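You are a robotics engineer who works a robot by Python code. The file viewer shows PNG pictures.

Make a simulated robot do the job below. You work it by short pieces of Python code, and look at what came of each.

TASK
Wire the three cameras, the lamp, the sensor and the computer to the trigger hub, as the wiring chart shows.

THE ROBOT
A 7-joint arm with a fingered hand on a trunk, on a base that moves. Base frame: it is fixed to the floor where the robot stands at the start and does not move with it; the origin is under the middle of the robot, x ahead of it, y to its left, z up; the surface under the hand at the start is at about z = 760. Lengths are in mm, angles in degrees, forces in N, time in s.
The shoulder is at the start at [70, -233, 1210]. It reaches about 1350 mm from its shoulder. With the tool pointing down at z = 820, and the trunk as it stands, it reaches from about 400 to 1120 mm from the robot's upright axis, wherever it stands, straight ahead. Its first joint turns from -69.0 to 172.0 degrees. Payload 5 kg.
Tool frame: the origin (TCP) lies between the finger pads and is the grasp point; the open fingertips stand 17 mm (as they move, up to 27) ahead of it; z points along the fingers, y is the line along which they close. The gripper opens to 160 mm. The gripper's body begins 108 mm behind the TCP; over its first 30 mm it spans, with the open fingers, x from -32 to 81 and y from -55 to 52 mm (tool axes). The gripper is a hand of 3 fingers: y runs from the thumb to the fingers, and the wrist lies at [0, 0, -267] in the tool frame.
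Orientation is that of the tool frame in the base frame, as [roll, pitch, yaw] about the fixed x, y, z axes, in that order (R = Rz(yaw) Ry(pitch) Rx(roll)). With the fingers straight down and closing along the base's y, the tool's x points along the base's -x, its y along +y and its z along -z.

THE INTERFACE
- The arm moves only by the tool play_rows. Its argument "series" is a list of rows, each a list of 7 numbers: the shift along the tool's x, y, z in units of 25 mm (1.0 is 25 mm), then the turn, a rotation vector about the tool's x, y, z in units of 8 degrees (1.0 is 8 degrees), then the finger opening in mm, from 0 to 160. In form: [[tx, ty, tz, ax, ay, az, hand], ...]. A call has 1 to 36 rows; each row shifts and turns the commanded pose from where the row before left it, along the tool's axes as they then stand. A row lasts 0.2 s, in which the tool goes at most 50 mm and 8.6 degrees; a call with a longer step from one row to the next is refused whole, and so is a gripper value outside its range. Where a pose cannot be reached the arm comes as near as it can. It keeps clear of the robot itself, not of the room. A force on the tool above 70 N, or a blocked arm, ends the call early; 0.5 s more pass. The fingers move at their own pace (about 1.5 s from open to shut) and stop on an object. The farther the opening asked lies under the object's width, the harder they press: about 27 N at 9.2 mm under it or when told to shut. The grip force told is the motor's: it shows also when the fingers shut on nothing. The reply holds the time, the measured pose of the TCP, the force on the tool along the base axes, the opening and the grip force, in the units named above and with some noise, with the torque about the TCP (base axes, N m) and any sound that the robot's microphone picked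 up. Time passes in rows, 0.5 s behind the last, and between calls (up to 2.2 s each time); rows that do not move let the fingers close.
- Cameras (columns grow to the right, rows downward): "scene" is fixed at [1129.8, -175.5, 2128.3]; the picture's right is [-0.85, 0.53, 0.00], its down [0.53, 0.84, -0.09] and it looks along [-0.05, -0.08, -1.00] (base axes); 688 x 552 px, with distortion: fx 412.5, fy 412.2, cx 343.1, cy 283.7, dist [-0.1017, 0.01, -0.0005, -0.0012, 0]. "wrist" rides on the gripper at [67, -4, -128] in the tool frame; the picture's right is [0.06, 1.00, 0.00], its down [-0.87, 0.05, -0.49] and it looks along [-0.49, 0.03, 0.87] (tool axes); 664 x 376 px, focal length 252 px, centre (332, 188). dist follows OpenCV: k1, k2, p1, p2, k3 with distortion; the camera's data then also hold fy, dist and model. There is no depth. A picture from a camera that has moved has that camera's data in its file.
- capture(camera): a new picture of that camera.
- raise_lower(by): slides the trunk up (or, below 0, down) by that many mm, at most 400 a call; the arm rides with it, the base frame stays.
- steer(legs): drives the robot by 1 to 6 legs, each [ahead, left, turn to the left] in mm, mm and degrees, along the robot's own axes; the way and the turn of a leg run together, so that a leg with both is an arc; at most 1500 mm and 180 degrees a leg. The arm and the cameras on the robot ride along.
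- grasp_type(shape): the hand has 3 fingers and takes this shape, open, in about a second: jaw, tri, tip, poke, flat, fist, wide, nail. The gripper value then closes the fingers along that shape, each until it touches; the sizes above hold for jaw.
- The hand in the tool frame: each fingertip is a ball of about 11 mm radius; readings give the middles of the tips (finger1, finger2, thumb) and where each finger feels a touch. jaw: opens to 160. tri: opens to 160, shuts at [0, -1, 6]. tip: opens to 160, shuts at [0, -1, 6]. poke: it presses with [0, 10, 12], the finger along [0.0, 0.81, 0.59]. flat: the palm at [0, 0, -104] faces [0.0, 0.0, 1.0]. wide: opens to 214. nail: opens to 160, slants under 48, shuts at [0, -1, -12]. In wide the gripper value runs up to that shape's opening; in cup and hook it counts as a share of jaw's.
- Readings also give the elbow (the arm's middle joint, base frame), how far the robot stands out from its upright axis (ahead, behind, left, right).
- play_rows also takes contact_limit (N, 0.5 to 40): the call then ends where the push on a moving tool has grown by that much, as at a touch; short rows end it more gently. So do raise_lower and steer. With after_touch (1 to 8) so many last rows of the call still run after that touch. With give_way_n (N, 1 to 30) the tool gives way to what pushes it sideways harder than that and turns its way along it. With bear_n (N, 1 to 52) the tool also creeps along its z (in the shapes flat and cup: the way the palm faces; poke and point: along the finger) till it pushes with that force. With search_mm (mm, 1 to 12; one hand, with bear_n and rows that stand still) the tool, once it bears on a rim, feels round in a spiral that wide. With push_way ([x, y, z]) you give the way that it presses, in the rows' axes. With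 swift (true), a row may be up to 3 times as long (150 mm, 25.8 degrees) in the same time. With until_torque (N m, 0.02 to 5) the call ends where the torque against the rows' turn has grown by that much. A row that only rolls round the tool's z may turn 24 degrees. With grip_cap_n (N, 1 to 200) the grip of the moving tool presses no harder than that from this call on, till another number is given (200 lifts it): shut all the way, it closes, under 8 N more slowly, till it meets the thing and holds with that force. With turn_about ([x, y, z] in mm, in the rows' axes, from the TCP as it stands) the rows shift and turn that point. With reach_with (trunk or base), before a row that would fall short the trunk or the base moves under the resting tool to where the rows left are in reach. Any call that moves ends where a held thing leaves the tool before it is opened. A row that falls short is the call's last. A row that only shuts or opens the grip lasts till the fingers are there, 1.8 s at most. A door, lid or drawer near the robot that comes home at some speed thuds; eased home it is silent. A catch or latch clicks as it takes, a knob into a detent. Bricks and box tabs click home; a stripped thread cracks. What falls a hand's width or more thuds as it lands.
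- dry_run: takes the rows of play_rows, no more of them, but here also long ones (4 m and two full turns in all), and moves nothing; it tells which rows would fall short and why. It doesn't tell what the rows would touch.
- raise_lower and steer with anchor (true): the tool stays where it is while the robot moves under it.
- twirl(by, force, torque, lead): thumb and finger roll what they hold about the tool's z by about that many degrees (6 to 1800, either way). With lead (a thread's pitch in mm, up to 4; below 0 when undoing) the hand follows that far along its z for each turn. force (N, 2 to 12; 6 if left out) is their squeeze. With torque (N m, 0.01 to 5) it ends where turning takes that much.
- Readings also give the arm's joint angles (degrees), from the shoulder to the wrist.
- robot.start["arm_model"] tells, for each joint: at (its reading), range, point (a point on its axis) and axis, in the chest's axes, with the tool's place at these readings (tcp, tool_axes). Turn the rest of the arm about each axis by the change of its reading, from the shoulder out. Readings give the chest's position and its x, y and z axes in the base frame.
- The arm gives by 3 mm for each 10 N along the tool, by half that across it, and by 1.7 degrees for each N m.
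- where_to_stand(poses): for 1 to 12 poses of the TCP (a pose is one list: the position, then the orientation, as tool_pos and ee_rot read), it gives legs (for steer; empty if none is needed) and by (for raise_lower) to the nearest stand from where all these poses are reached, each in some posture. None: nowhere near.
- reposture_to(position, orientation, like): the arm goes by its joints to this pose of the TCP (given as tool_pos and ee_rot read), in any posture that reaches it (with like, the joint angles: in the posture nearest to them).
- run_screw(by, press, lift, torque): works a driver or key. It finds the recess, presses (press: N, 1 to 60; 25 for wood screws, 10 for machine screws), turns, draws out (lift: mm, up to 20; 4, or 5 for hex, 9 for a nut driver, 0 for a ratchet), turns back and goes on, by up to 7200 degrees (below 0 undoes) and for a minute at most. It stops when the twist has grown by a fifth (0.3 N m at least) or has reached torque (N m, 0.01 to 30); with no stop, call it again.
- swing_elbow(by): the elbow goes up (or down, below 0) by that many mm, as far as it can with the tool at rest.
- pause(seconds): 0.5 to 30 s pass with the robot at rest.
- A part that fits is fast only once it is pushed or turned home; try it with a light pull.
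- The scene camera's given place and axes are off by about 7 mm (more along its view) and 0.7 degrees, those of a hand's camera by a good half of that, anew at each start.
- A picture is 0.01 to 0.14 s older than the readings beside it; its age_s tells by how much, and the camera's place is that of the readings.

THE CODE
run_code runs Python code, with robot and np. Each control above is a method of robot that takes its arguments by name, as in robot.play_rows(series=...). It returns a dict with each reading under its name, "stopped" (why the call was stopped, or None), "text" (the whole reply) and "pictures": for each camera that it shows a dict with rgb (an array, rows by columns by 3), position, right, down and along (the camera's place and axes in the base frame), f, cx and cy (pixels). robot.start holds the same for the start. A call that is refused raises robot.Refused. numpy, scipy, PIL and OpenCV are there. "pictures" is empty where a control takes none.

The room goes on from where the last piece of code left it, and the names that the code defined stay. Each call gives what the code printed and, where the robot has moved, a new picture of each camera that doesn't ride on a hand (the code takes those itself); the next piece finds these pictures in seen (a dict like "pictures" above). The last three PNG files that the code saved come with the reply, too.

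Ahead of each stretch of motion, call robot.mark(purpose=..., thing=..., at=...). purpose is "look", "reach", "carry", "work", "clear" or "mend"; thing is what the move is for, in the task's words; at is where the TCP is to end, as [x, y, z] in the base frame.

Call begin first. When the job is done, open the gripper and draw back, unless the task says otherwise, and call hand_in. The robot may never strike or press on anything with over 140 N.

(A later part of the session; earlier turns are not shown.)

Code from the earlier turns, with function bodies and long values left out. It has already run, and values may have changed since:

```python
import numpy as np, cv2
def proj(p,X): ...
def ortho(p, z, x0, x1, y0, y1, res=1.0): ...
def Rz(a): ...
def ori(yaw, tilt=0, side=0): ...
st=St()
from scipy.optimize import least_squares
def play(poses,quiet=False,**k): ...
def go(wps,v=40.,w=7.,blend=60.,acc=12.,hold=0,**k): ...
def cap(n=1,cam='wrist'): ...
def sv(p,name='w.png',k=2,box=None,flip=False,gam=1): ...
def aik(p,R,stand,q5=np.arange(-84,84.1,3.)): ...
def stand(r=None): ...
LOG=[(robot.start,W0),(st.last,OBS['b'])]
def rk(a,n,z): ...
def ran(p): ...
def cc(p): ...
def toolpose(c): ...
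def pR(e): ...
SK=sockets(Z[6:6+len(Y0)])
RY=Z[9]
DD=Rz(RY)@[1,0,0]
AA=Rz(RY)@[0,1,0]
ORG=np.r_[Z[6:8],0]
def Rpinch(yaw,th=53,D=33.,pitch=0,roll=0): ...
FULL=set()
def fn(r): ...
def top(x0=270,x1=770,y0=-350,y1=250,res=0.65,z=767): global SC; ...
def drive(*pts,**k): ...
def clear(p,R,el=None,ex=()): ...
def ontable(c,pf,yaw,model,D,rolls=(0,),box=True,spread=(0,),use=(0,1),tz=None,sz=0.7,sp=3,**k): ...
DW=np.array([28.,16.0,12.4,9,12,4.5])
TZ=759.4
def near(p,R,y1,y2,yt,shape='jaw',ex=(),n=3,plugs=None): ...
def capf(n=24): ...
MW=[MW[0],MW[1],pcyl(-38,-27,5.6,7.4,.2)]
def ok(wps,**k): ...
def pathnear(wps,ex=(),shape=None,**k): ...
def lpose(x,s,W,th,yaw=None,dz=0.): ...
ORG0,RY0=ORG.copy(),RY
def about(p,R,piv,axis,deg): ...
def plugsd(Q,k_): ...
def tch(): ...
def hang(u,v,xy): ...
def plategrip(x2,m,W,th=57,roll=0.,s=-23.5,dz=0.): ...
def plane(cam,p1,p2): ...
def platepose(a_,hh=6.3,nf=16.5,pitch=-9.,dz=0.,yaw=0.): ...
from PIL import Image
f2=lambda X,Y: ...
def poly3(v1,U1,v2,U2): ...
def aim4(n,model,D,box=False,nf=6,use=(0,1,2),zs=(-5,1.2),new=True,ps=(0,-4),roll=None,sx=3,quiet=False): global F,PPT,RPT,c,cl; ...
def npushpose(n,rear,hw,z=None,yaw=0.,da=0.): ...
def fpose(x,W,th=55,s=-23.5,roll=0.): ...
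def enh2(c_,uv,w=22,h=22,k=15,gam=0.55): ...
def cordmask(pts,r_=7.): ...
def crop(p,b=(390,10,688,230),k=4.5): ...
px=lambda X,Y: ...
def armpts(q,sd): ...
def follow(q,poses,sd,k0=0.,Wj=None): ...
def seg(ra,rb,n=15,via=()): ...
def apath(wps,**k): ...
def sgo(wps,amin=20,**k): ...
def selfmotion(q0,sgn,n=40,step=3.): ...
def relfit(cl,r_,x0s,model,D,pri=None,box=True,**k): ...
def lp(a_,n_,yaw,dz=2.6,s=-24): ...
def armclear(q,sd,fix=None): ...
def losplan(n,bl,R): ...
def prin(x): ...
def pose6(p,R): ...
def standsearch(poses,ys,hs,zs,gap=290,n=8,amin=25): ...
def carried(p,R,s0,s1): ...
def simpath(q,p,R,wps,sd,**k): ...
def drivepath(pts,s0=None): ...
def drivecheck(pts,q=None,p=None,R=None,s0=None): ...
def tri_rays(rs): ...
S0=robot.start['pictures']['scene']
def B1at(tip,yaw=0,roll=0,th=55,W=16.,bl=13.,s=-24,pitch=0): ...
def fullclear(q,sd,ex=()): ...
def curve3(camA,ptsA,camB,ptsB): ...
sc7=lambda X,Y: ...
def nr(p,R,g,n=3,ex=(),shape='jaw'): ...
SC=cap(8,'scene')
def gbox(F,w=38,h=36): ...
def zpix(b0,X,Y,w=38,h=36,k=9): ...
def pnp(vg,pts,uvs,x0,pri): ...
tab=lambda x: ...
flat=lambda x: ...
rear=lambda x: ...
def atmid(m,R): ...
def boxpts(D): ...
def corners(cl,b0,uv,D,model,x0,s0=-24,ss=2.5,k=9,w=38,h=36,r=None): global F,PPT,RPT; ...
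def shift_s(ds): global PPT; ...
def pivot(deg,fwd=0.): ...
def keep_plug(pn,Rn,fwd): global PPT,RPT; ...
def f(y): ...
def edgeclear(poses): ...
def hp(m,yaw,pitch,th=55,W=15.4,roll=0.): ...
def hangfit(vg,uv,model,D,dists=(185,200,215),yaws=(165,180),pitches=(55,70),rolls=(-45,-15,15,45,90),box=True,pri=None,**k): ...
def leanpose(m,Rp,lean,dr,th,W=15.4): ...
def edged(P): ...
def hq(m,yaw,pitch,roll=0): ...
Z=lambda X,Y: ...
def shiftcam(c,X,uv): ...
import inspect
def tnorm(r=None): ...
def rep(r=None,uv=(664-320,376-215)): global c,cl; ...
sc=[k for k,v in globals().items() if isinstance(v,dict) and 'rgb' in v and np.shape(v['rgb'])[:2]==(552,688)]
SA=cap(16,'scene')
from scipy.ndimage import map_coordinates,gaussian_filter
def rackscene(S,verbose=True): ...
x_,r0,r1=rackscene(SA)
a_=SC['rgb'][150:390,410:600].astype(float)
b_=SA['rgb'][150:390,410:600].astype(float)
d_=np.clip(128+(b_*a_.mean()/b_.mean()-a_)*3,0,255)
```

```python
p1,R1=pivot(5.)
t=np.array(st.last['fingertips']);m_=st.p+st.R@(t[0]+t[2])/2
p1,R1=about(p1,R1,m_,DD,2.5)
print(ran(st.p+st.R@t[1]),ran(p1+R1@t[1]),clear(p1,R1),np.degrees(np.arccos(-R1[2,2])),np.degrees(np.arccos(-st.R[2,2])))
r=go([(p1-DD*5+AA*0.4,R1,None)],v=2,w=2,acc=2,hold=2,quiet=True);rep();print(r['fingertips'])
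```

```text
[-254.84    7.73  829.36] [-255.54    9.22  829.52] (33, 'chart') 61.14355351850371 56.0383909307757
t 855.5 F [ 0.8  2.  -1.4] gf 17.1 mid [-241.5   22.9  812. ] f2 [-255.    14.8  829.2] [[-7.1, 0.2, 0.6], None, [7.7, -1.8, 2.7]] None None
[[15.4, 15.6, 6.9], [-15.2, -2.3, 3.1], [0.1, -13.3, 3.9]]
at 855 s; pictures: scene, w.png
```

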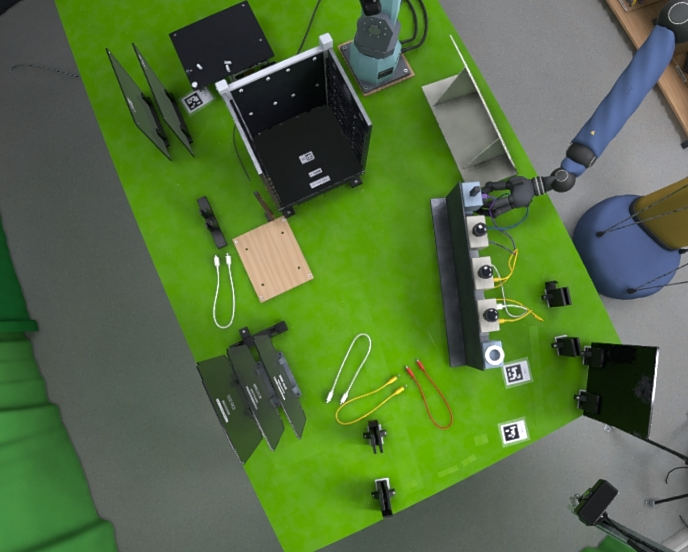

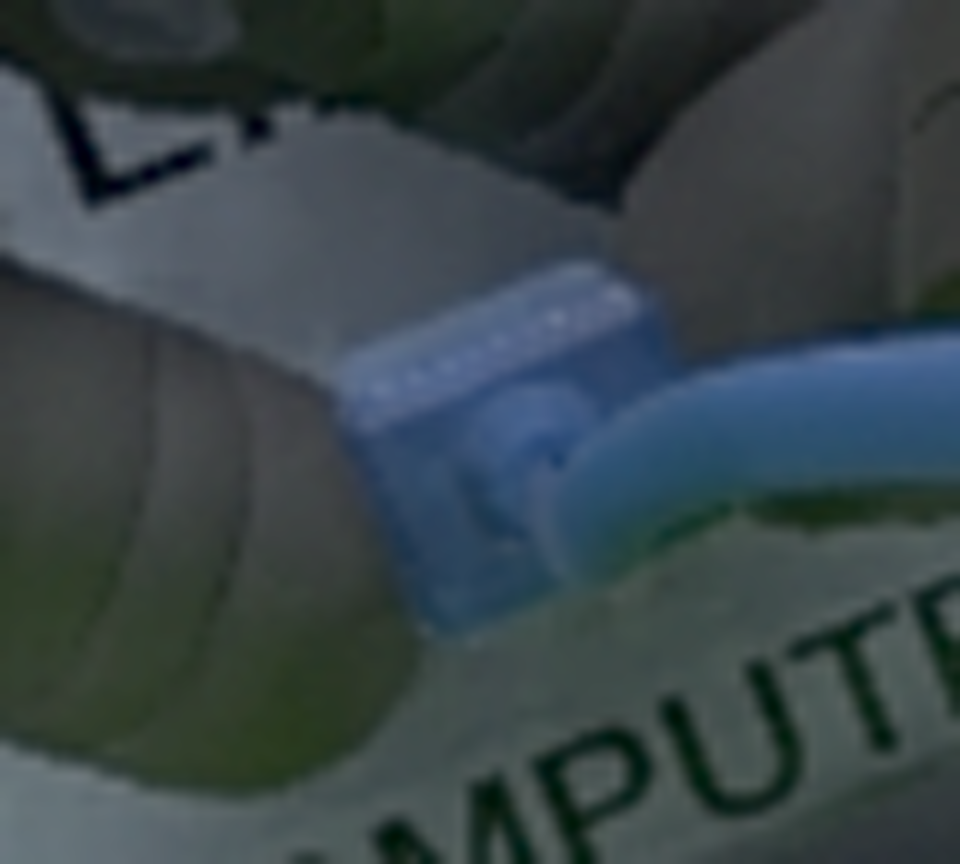

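```python
r=go([(st.p+DD*6.0+[0,0,-0.8],None,None)],v=2,acc=2,hold=2,quiet=True);rep()
if not r.get('heard') and fn(r)[1]<15 and not r['stopped']:
    r=go([(st.p+DD*2,None,None)],v=2,acc=2,hold=2,quiet=True);rep()
```

```text
t 856.8 F [-0.3 10.5 -0.3] gf 16.9 mid [-241.    19.   809.7] f2 [-254.9   11.2  826.9] [[-7.4, -0.5, 0.7], None, [6.8, -1.6, 2.8]] None None
t 857.5 F [ 0.7 12.3 -0.3] gf 17.3 mid [-242.4   19.   810.2] f2 [-255.9   11.6  827.5] [[-7.3, 0.3, 0.3], None, [7.3, -1.4, 2.3]] snap None
at 858 s; pictures: scene, w.png
```

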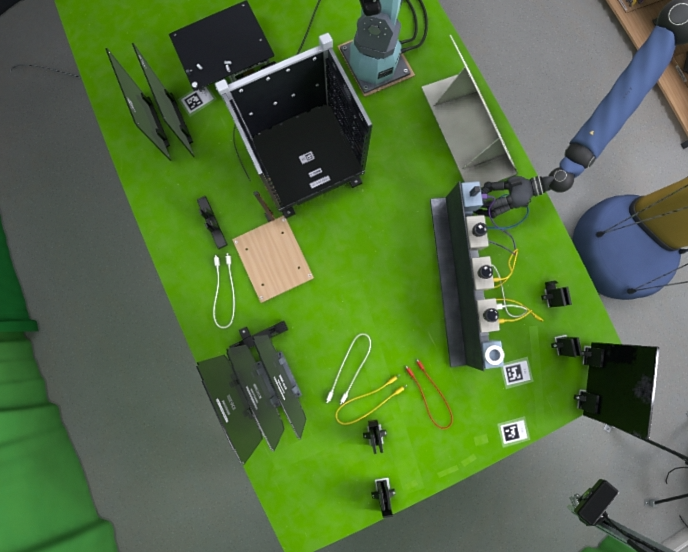

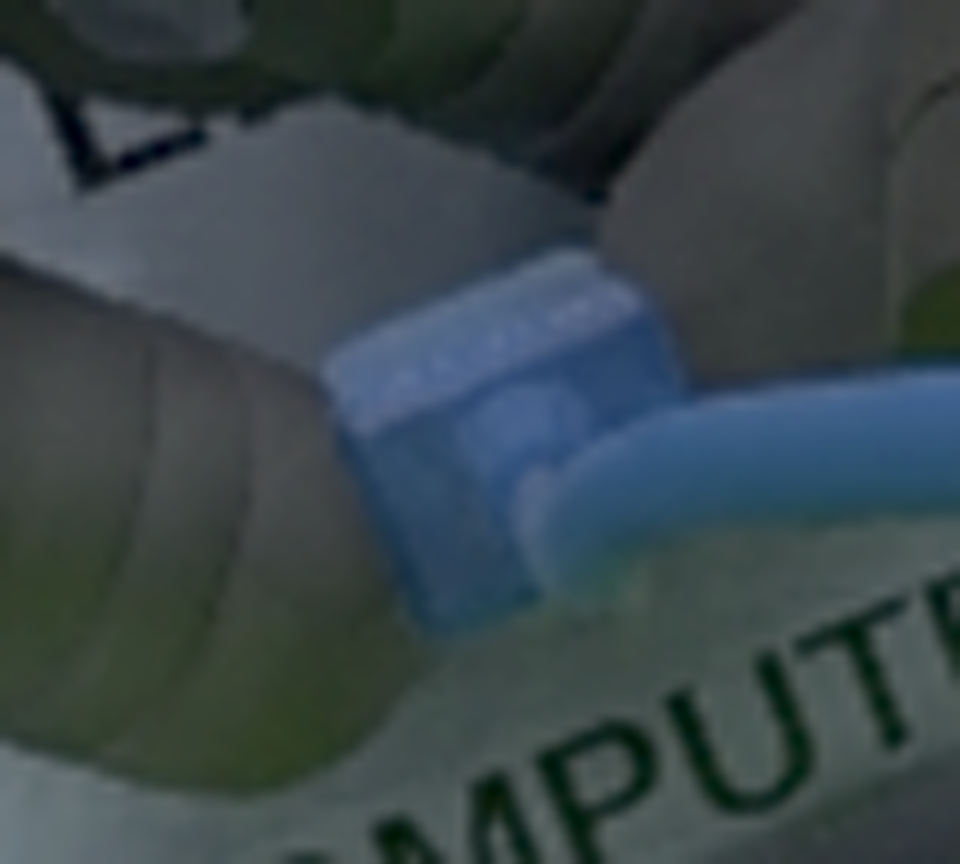

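```python
FULL.add('PC')
d=(fn(st.last)[1]+4)/1.95
r=go([(st.p-DD*d,None,None)],v=4,acc=4,hold=2,quiet=True);rep();
S=cap(8,'scene');Image.fromarray(ortho(S,767,250,1500,-700,420,1.0)).save('o.png')
```

```text
t 859.0 F [-0.4 -2.9 -0.7] gf 16.5 mid [-241.3   19.   810.9] f2 [-255.    12.5  828.1] [[-7.6, 0.7, -0.1], None, [7.6, -2.4, 2.7]] None None
at 859 s; pictures: scene, w.png, o.png
```

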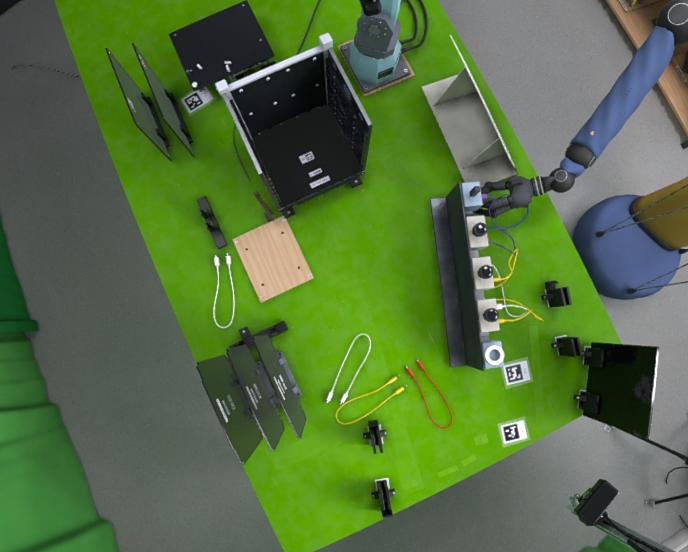

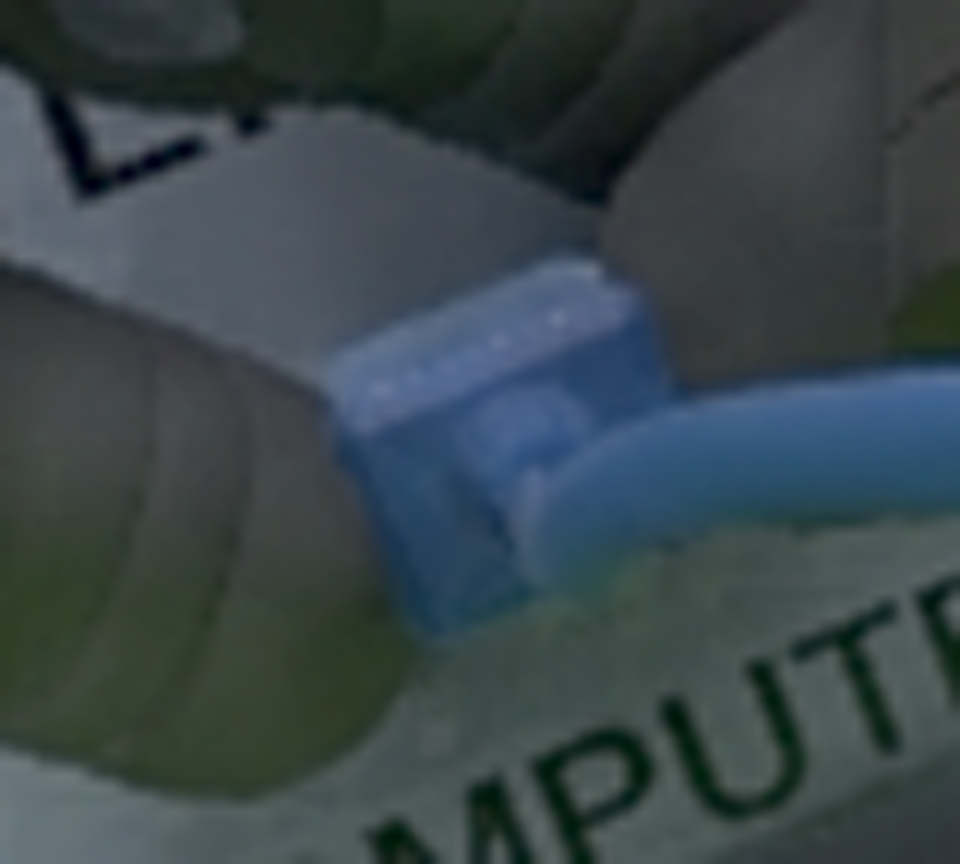

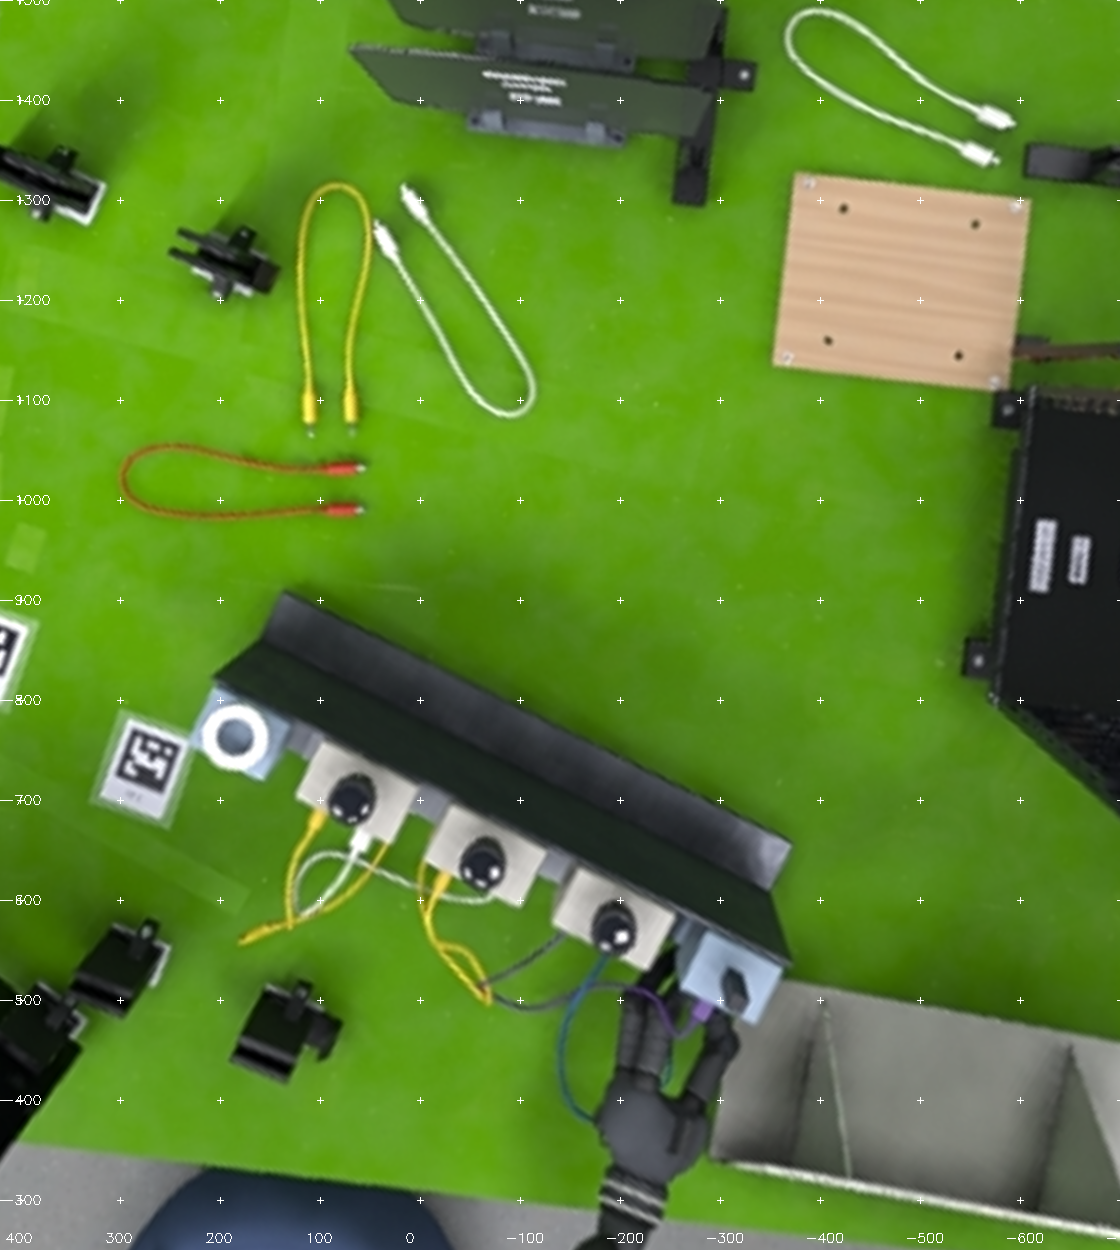

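```python
S=cap(16,'scene');Image.fromarray(ortho(S,768,1200,1380,-80,120,0.2)).save('o.png')
xw=np.r_[1305,13,TZ+8,31,0,0]
pw_,Rw_=lpose(xw,-23,12.4,55,dz=0.5)
print(pw_,clear(pw_,Rw_),nr(pw_,Rw_,26))
res=standsearch([(pw_,Rw_),(pw_+[-60,-30,150],Rw_)],[-50,50,150,250],[30,45,52,60,75],[1400,1470,1531],n=12)
```

```text
[1286.5    -2.07  781.38] (124, 'plates') [(-1.9, 'table', 'thnail'), (61.7, 'plates', 'thnail'), (81.4, 'clip', 'f11.0')]
54.2 [21.0, 50.0, 52.0, 1400.0] [([14.0, 71.0, -40.0, 57.0, -4.0, 3.0, 22.0], (129, 'table')), ([15.0, 93.0, -56.0, 81.0, 4.0, -4.0, 40.0], (149, 'rig2'))]
53.5 [9.0, -50.0, 52.0, 1400.0] [([31.0, 68.0, -59.0, 56.0, -4.0, -1.0, 25.0], (129, 'table')), ([-2.0, 81.0, -20.0, 80.0, -12.0, -11.0, 28.0], (174, 'rig2'))]
52.9 [21.0, 50.0, 45.0, 1400.0] [([37.0, 67.0, -65.0, 55.0, -4.0, 3.0, 23.0], (129, 'table')), ([12.0, 81.0, -34.0, 79.0, -12.0, -6.0, 25.0], (202, 'rig2'))]
51.9 [9.0, -50.0, 60.0, 1400.0] [([2.0, 71.0, -28.0, 58.0, -4.0, -1.0, 24.0], (129, 'table')), ([43.0, 95.0, -86.0, 82.0, 4.0, -9.0, 45.0], (114, 'rig2'))]
50.4 [9.0, -50.0, 45.0, 1400.0] [([48.0, 61.0, -77.0, 52.0, -4.0, -1.0, 27.0], (129, 'table')), ([47.0, 77.0, -70.0, 78.0, -12.0, -11.0, 30.0], (171, 'rig2'))]
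50.0 [32.0, 150.0, 52.0, 1400.0] [([-4.0, 72.0, -23.0, 56.0, -4.0, 9.0, 19.0], (129, 'table')), ([32.0, 97.0, -81.0, 79.0, 12.0, 2.0, 43.0], (206, 'rig2'))]
49.8 [44.0, 250.0, 45.0, 1400.0] [([10.0, 72.0, -38.0, 52.0, -4.0, 16.0, 18.0], (129, 'table')), ([10.0, 95.0, -58.0, 75.0, 12.0, 8.0, 40.0], (255, 'lens0'))]
48.0 [32.0, 150.0, 45.0, 1400.0] [([23.0, 70.0, -51.0, 55.0, -4.0, 9.0, 20.0], (129, 'table')), ([-13.0, 62.0, 23.0, 77.0, -36.0, -8.0, -2.0], (81, 'chart'))]
47.4 [44.0, 250.0, 52.0, 1400.0] [([-14.0, 75.0, -22.0, 53.0, 4.0, 17.0, 26.0], (129, 'table')), ([38.0, 100.0, -95.0, 75.0, 20.0, 8.0, 46.0], (258, 'lens0'))]
47.1 [21.0, 50.0, 60.0, 1470.0] [([-7.0, 65.0, -15.0, 49.0, -4.0, 8.0, 14.0], (129, 'table')), ([22.0, 94.0, -82.0, 76.0, 20.0, -5.0, 50.0], (191, 'rig2'))]
47.1 [21.0, 50.0, 60.0, 1400.0] [([3.0, 80.0, -52.0, 58.0, 12.0, 3.0, 42.0], (129, 'table')), ([44.0, 100.0, -95.0, 82.0, 12.0, -4.0, 46.0], (166, 'rig2'))]
46.1 [9.0, -50.0, 60.0, 1470.0] [([7.0, 64.0, -29.0, 48.0, -4.0, 3.0, 16.0], (129, 'table')), ([-12.0, 47.0, 38.0, 75.0, -36.0, -21.0, -15.0], (60, 'chart'))]
at 859 s; pictures: o.png
```

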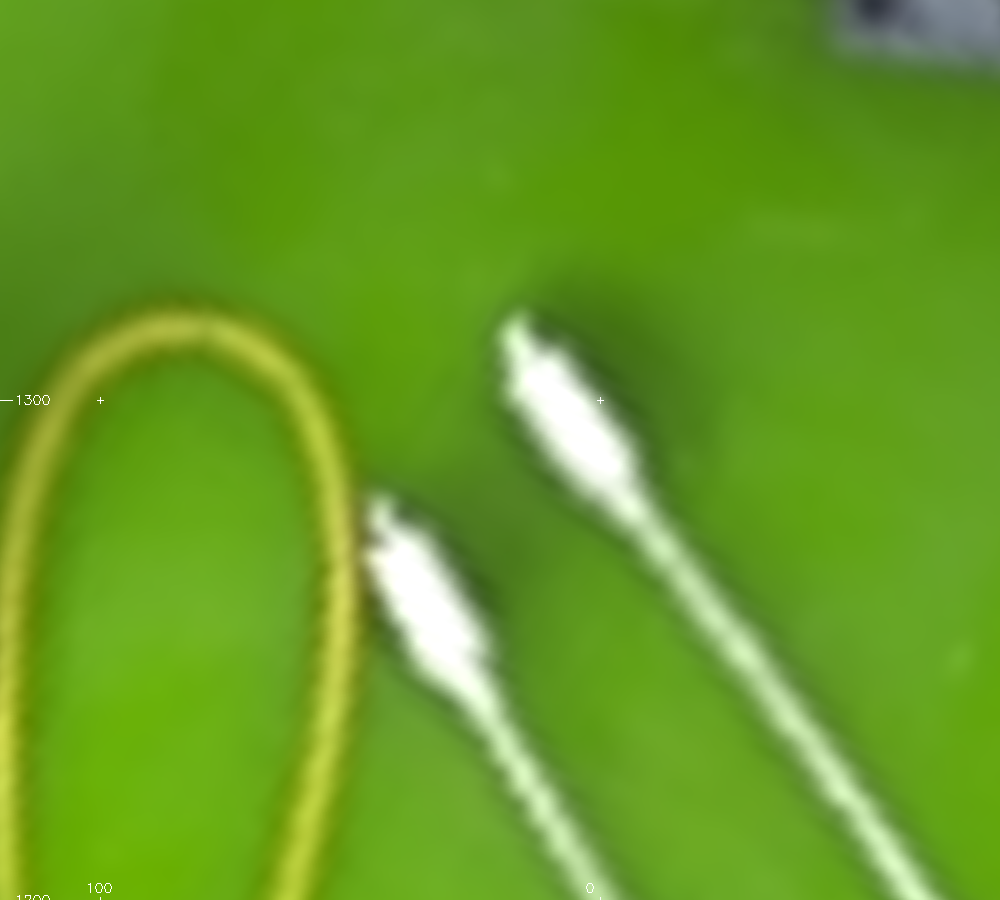

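```python
FAR=(14,50,52)
sF=stand();sW=(*FAR,sF[3])
Rtr=Rz(-(52-14.9))@ori(25,45)
pt=np.array([490,-260,1130.])
w1=[(st.p-DD*28,None,26.),(st.p-DD*95+[0,0,40],None,26.),(st.p-DD*110+[0,0,140],None,26.),(pt,Rtr,26.)]
print(pathnear(w1,v=30));print(apath(w1,v=30));ok(w1,v=30)
q1=np.array(apath(w1,v=30)[2])
P_=drivecheck([FAR],q=q1,p=pt,R=Rtr)
p2,R2=carried(pt,Rtr,sF,sW)
pv=pw_-Rz(31)@[35,0,0]+[0,0,55]
print(simpath(q1,p2,R2,[(pv+[-40,0,80],Rw_,26),(pv,Rw_,26),(pw_,Rw_,26)],sW))
q2=simpath(q1,p2,R2,[(pv+[-40,0,80],Rw_,26),(pv,Rw_,26),(pw_,Rw_,26)],sW)[3]
Rc=Rz(37.1)@pR([RY,0,-90])@Rpinch(0,55,32.9)
print(simpath(q2,pw_,Rw_,[(pw_+[-20,-10,60],None,0),(pw_+[-120,-40,500],None,0),([1008,148,1555],Rc,0)],sW))
```

```text
[('PC', (-0.6, 'f10.0')), ('hub', (9.8, 'f2nail')), ('chartbase', (13.1, 'th2.0')), ('chart', (26.2, 'th2.0'))]
((94, 'chart'), 30, array([  2., 100., -29., 113., -27., -32.,  37.]))
15 clear (36, 'chart') | every row is in reach
arm (139, 'rig2') hand (145, 'rig') table gap 15 end [  14.   50.   52. 1531.] [1028.  113. 1130.]
(31, 4, (133, 'rig2'), array([ 21.,  58., -43.,  37.,  -3.,  12.,  13.]), 18)
(-30, 2, (45, 'rig'), array([-37., 177., -16., 117., -68., -20.,  87.]), 18)
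at 859 s; pictures: scene
```

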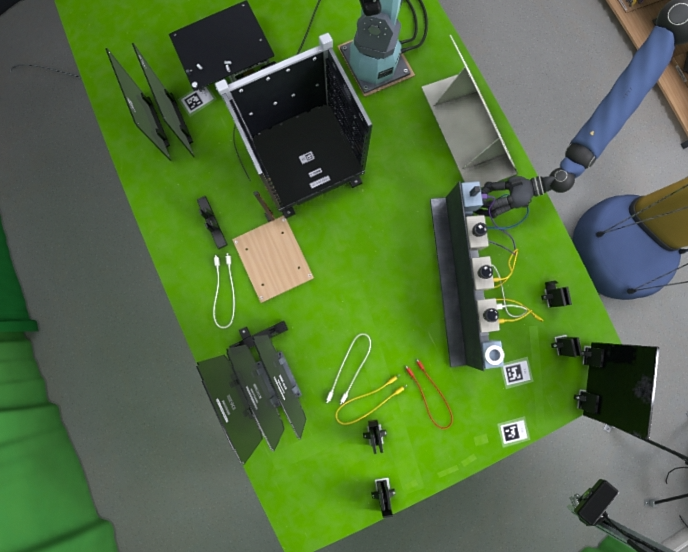

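```python
for ro in (-90,90):
  for th in (55,62):
    pi_,Ri_=B1at(SK['C_DATA']+DD*9,roll=ro,th=th,W=12.4,bl=9,s=-23)
    print(ro,th,ran(pi_).round(),near(pi_,Ri_,15,0,-14,n=4),clear(pi_,Ri_,ex=('rack',)))
    pc_=np.array([490,-219,1555.]);Rc_=Rz(RY)@Rpinch(0,55,32.9)
    qc=simpath(q2,pw_,Rw_,[(pw_+[-20,-10,60],None,0),(pw_+[-120,-40,500],None,0),([1008,148,1555],Rz(37.1)@Rc_,0)],sW)
    print('  lift',qc)
    o=aik(pi_,Ri_,sF,np.arange(-84,84.1,8.));print('  ',[(q[:7].round().tolist(),round(q[7]),fullclear(q,sF)) for q in o[:3]])
    o=aik(pc_,Rc_,sF,np.arange(-84,84.1,8.));print('  carry',[(q[:7].round().tolist(),round(q[7])) for q in o[:2]])
    print('  ',simpath(o[0][:7],pc_,Rc_,[(pi_-DD*230+[0,0,300],Ri_,0),(pi_-DD*60,Ri_,0),(pi_,Ri_,0)],sF))
```

```text
-90 55 [-139.   24.  910.] [(1.1, 'tops', 'f20.0'), (6.6, 'holder1', 'wrist'), (19.4, 'lens-124', 'f2nail'), (27.4, 'hub', 'f11.0')] (7, 'holder1')
  lift (-2, 2, (112, 'rig'), array([ -0., 149., -20., 119., -28., -12., 109.]), 18)
   [([22.0, 0.0, 18.0, 62.0, 60.0, 6.0, -150.0], 22, (7, 'holder1')), ([21.0, 6.0, 6.0, 60.0, 68.0, -3.0, -143.0], 16, (2, 'holder1')), ([24.0, -5.0, 28.0, 64.0, 52.0, 13.0, -157.0], 15, (9, 'holder1'))]
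  carry [([8.0, 122.0, -1.0, 119.0, -60.0, -21.0, 99.0], 24), ([7.0, 128.0, -7.0, 120.0, -52.0, -19.0, 101.0], 19)]
   (-41, 1, (5, 'holder1'), array([-107.,  171.,    0.,   56.,  -78.,  -19.,   98.]), 0)
-90 62 [-139.   25.  910.] [(2.7, 'tops', 'f2nail'), (20.4, 'lens-124', 'f2nail'), (24.2, 'holder1', 'wrist'), (29.2, 'hub', 'f11.0')] (24, 'holder1')
  lift (-2, 2, (112, 'rig'), array([ -0., 149., -20., 119., -28., -12., 109.]), 18)
   [([16.0, 7.0, 7.0, 67.0, 60.0, -3.0, -145.0], 24, (20, 'holder1')), ([17.0, 1.0, 18.0, 69.0, 52.0, 4.0, -152.0], 20, (22, 'holder1')), ([58.0, 48.0, -109.0, 74.0, -4.0, -98.0, -11.0], 17, (26, 'holder1'))]
  carry [([8.0, 122.0, -1.0, 119.0, -60.0, -21.0, 99.0], 24), ([7.0, 128.0, -7.0, 120.0, -52.0, -19.0, 101.0], 19)]
   (-40, 1, (14, 'holder1'), array([-106.,  170.,   -0.,   62.,  -77.,  -28.,  102.]), 0)
90 55 [-156.   24.  903.] [(1.1, 'tops', 'f20.0'), (22.0, 'OUT', 'f21.75'), (28.1, 'lens-124', 'f10.0'), (34.9, 'hub', 'th0.25')] (41, 'chart')
  lift (-2, 2, (112, 'rig'), array([ -0., 149., -20., 119., -28., -12., 109.]), 18)
   [([-6.0, 41.0, -9.0, 73.0, 20.0, 19.0, 75.0], 60, (39, 'chart')), ([-6.0, 37.0, -1.0, 73.0, 12.0, 20.0, 68.0], 60, (39, 'chart')), ([-4.0, 45.0, -17.0, 72.0, 28.0, 17.0, 81.0], 56, (39, 'chart'))]
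  carry [([8.0, 122.0, -1.0, 119.0, -60.0, -21.0, 99.0], 24), ([7.0, 128.0, -7.0, 120.0, -52.0, -19.0, 101.0], 19)]
   (9, 5, (39, 'chart'), array([ 34.,  59., -99.,  64.,  67., -12., 115.]), 0)
90 62 [-156.   25.  903.] [(2.7, 'tops', 'f2nail'), (26.7, 'OUT', 'f21.75'), (28.1, 'lens-124', 'f10.0'), (35.1, 'hub', 'th0.25')] (63, 'chart')
  lift (-2, 2, (112, 'rig'), array([ -0., 149., -20., 119., -28., -12., 109.]), 18)
   [([-6.0, 36.0, -3.0, 75.0, 20.0, 13.0, 68.0], 59, (66, 'chart')), ([-5.0, 40.0, -12.0, 75.0, 28.0, 11.0, 75.0], 56, (66, 'chart')), ([-6.0, 31.0, 5.0, 76.0, 12.0, 15.0, 62.0], 54, (66, 'chart'))]
  carry [([8.0, 122.0, -1.0, 119.0, -60.0, -21.0, 99.0], 24), ([7.0, 128.0, -7.0, 120.0, -52.0, -19.0, 101.0], 19)]
   (3, 5, (66, 'chart'), array([ 32.,  59., -96.,  67.,  68., -20., 110.]), 0)
at 859 s; pictures: none, as the robot has not moved
```

```python
robot.mark(purpose='clear',thing='blue lead',at=[float(v) for v in pt])
r=play([(st.p+DD*1.0+st.R@[0,1.0,0],st.R,22.)],quiet=True);print(fn(r),r.get('touch'),r['stopped'])
w1=[(st.p-DD*28,None,22.),(st.p-DD*95+[0,0,42],None,22.),(st.p-DD*112+[0,0,140],None,24.),(pt,Rtr,26.)]
r=sgo(w1,v=32,blend=30,acc=8)
S=cap(4,'scene');Image.fromarray(ortho(S,790,270,800,-380,250,0.6)).save('o.png')
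```

```text
[-0.26  2.1  -0.6 ] [None, [-21.3, 8.3, 16.5], None] None
16 clear (36, 'chart') | every row is in reach
arm ((94, 'chart'), 29, array([  2., 100., -29., 113., -26., -32.,  37.]))
t 864.4 pos [491.0, -259.2, 1129.9] rot [180.0, 44.9, 167.9] F [-0.5, -0.7, -0.6] M [0.05, -0.01, 0.0] w 25.9 gf 0.0 stop None
at 864 s; pictures: scene, o.png
```

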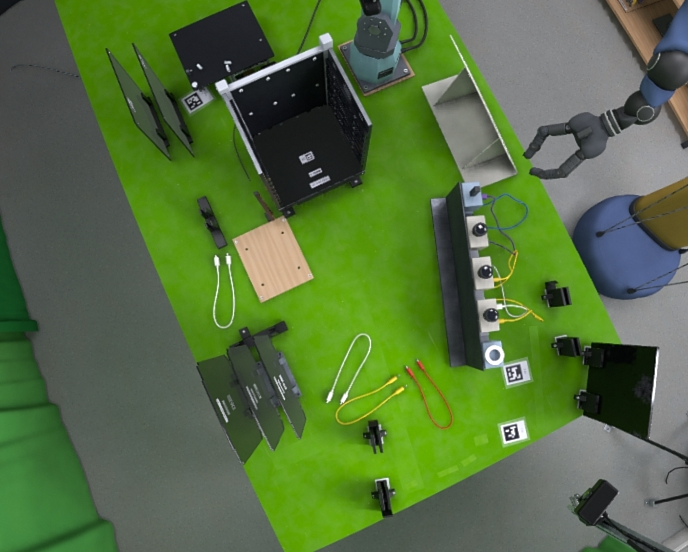

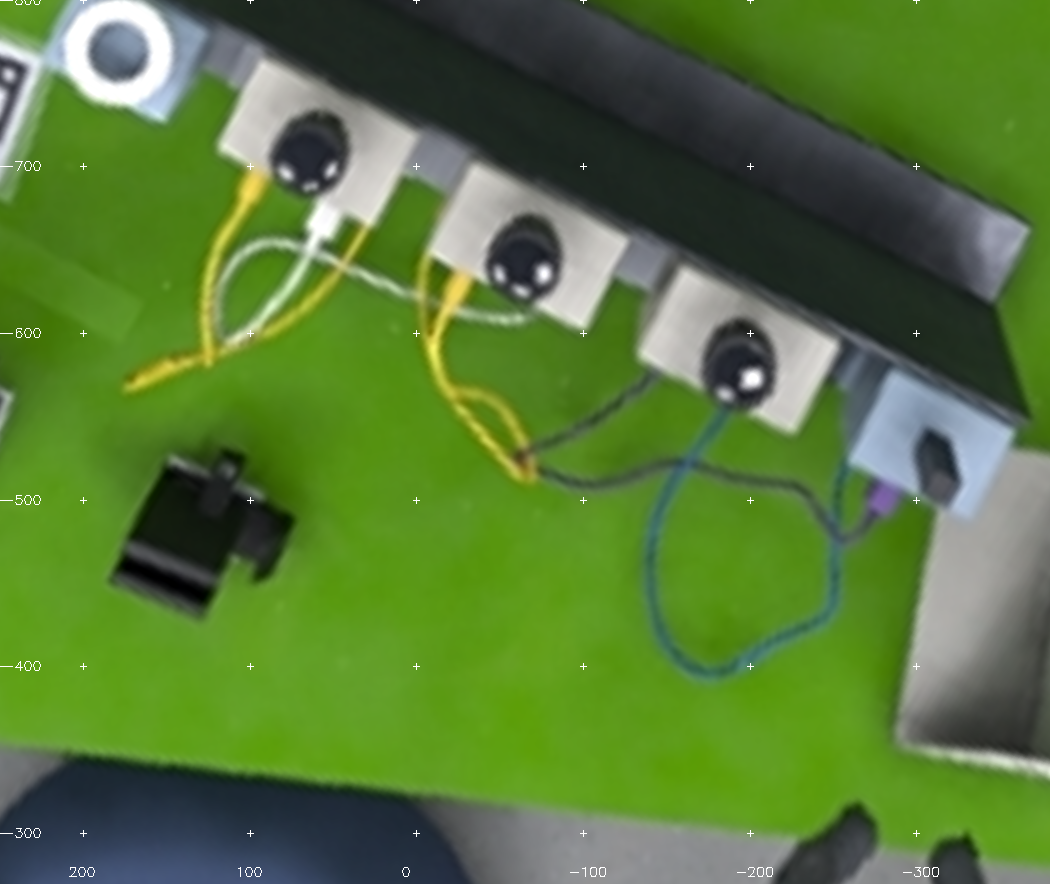

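```python
c=cap(4);sv(c,'w.png',2,flip=True);CFRONT=c
drivecheck([FAR]);
robot.mark(purpose='reach',thing='white lead for CAM C DATA',at=[float(v) for v in pw_])
r=drive(FAR)
```

```text
arm (138, 'rig2') hand (145, 'rig') table gap 15 end [  14.   50.   52. 1531.] [1028.  113. 1130.]
t 868.6 pos [1029.4, 111.3, 1131.1] rot [180.0, 45.0, -155.1] F [-0.7, -0.8, 0.2] M [-0.01, -0.01, 0.03] w 25.9 gf 0.0 stop None
[6.8, 46.7, 52.0]
at 869 s; pictures: scene, w.png
```

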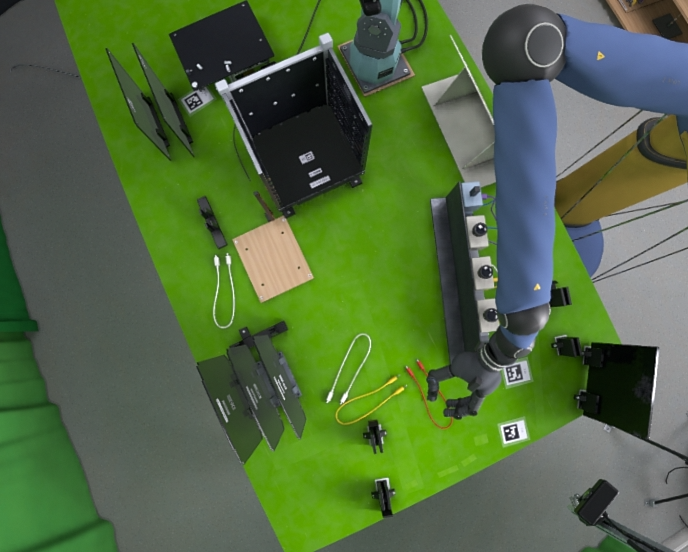

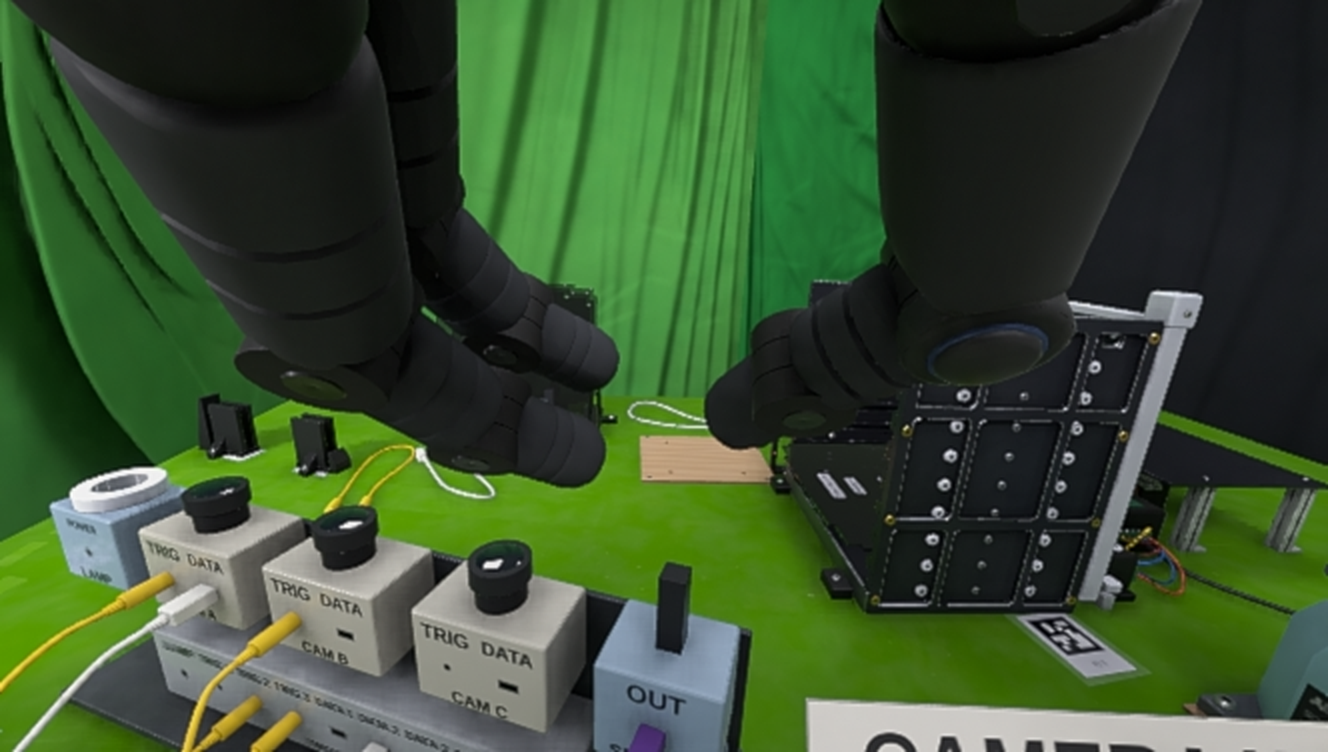

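```python
pv=pw_-Rz(31)@[12,0,0]+[0,0,42]
r=sgo([(pv+[-45,-10,90],Rw_,24.),(pv,Rw_,24.)],v=40,hold=2)
c=capf(8);sv(c,'w.png',2,flip=True)
F=ontable(c,[1305,13,0],31,MW,DW,rolls=(90,),spread=(-4,0,4))
```

```text
14 clear (133, 'plates') | every row is in reach
arm ((124, 'rig2'), 30, array([ 14.,  64., -41.,  50.,  -2.,   6.,  17.]))
t 872.5 pos [1277.0, -10.7, 823.6] rot [147.6, 46.7, 172.0] F [-0.4, -0.2, -1.4] M [-0.03, 0.03, 0.01] w 24.7 gf 0.0 stop None
sc 86 [1302.02   13.2   768.22   36.08   -2.37   90.17] sd [0.67 0.37 0.31 0.2  0.31 0.45] ran [ 347.47 -526.15  768.22]
at 873 s; pictures: scene, w.png, f.png
```

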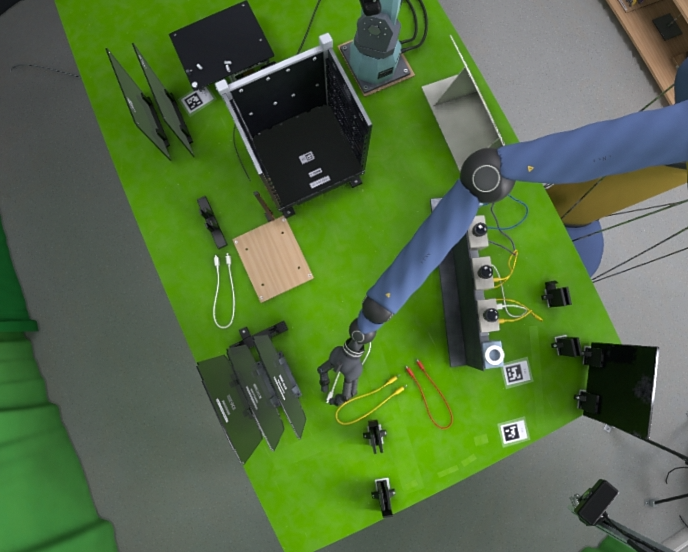

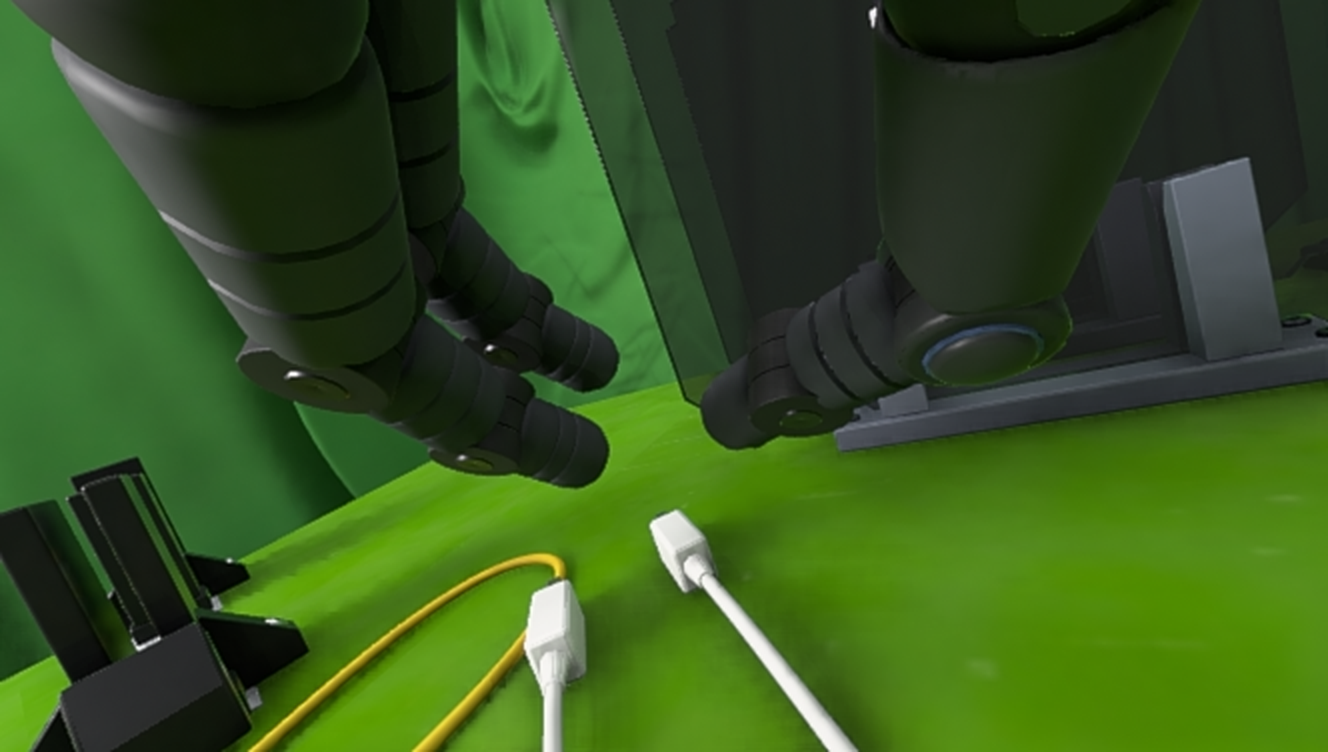

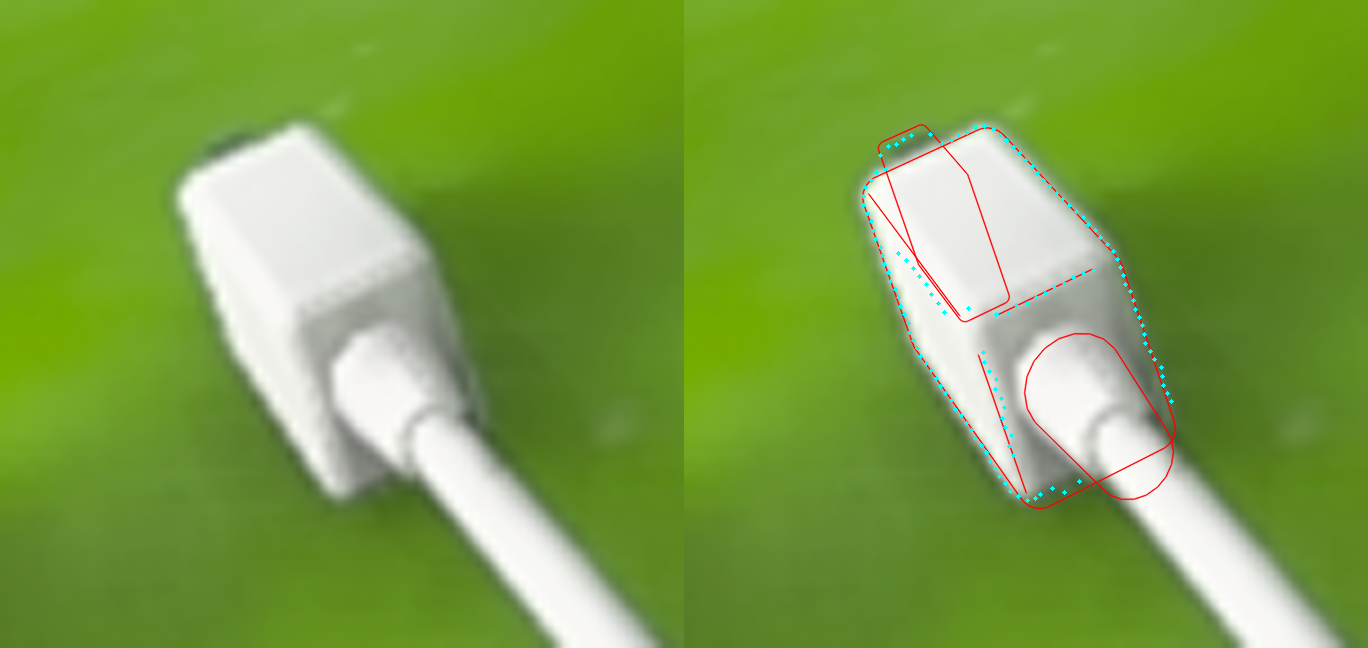

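```python
xw=np.r_[1302.8,13.7,TZ+8,35.5,0,0]
pw_,Rw_=lpose(xw,-22.5,12.4,56,dz=1.5)
print(pw_,nr(pw_,Rw_,21))
f0=np.array(st.last['mean force'])
r=sgo([(pw_+[0,0,14],Rw_,21.),(pw_,Rw_,21.)],v=10,w=4,acc=5,blend=6,hold=3)
print(np.array(r['mean force'])-f0,r.get('touch'),r['fingertips'])
c=capf(8);sv(c,'w.png',2,flip=True)
F=ontable(c,xw[:3],35.5,MW,DW,rolls=(90,),spread=(-3,0,3))
x=F['x'];pT,RT=toolpose(c);print([(pR([x[3],0,0]).T@(pT+RT@np.array(q)-x[:3])).round(1).tolist() for q in r['fingertips']])
```

```text
[1285.83   -2.57  782.23] [(0.1, 'table', 'thnail'), (62.6, 'plates', 'thnail'), (86.2, 'clip', 'f11.0')]
6 clear (119, 'plates') | every row is in reach
arm ((162, 'lens0'), 33, array([ 21.,  58., -43.,  35.,  -3.,  17.,  10.]))
t 874.8 pos [1286.7, -2.4, 785.1] rot [146.8, 48.1, 175.9] F [-0.8, -0.5, 4.4] M [-0.04, -0.04, -0.05] w 20.1 gf 0.1 stop None
[-0.14 -0.82  4.54] [None, None, [6.5, -23.7, 17.7]] [[15.0, 20.9, 7.5], [-14.7, 21.6, 6.8], [0.1, -20.5, 4.2]]
sc 71 [1309.09   17.63  768.21   37.64   -0.4    89.64] sd [0.67 0.43 0.15 0.25 0.24 0.52] ran [ 354.59 -530.5   768.21]
[[-26.1, 22.6, 9.7], [-11.6, 9.9, 32.4], [-31.8, -21.1, 7.4]]
at 875 s; pictures: scene, w.png, f.png
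```

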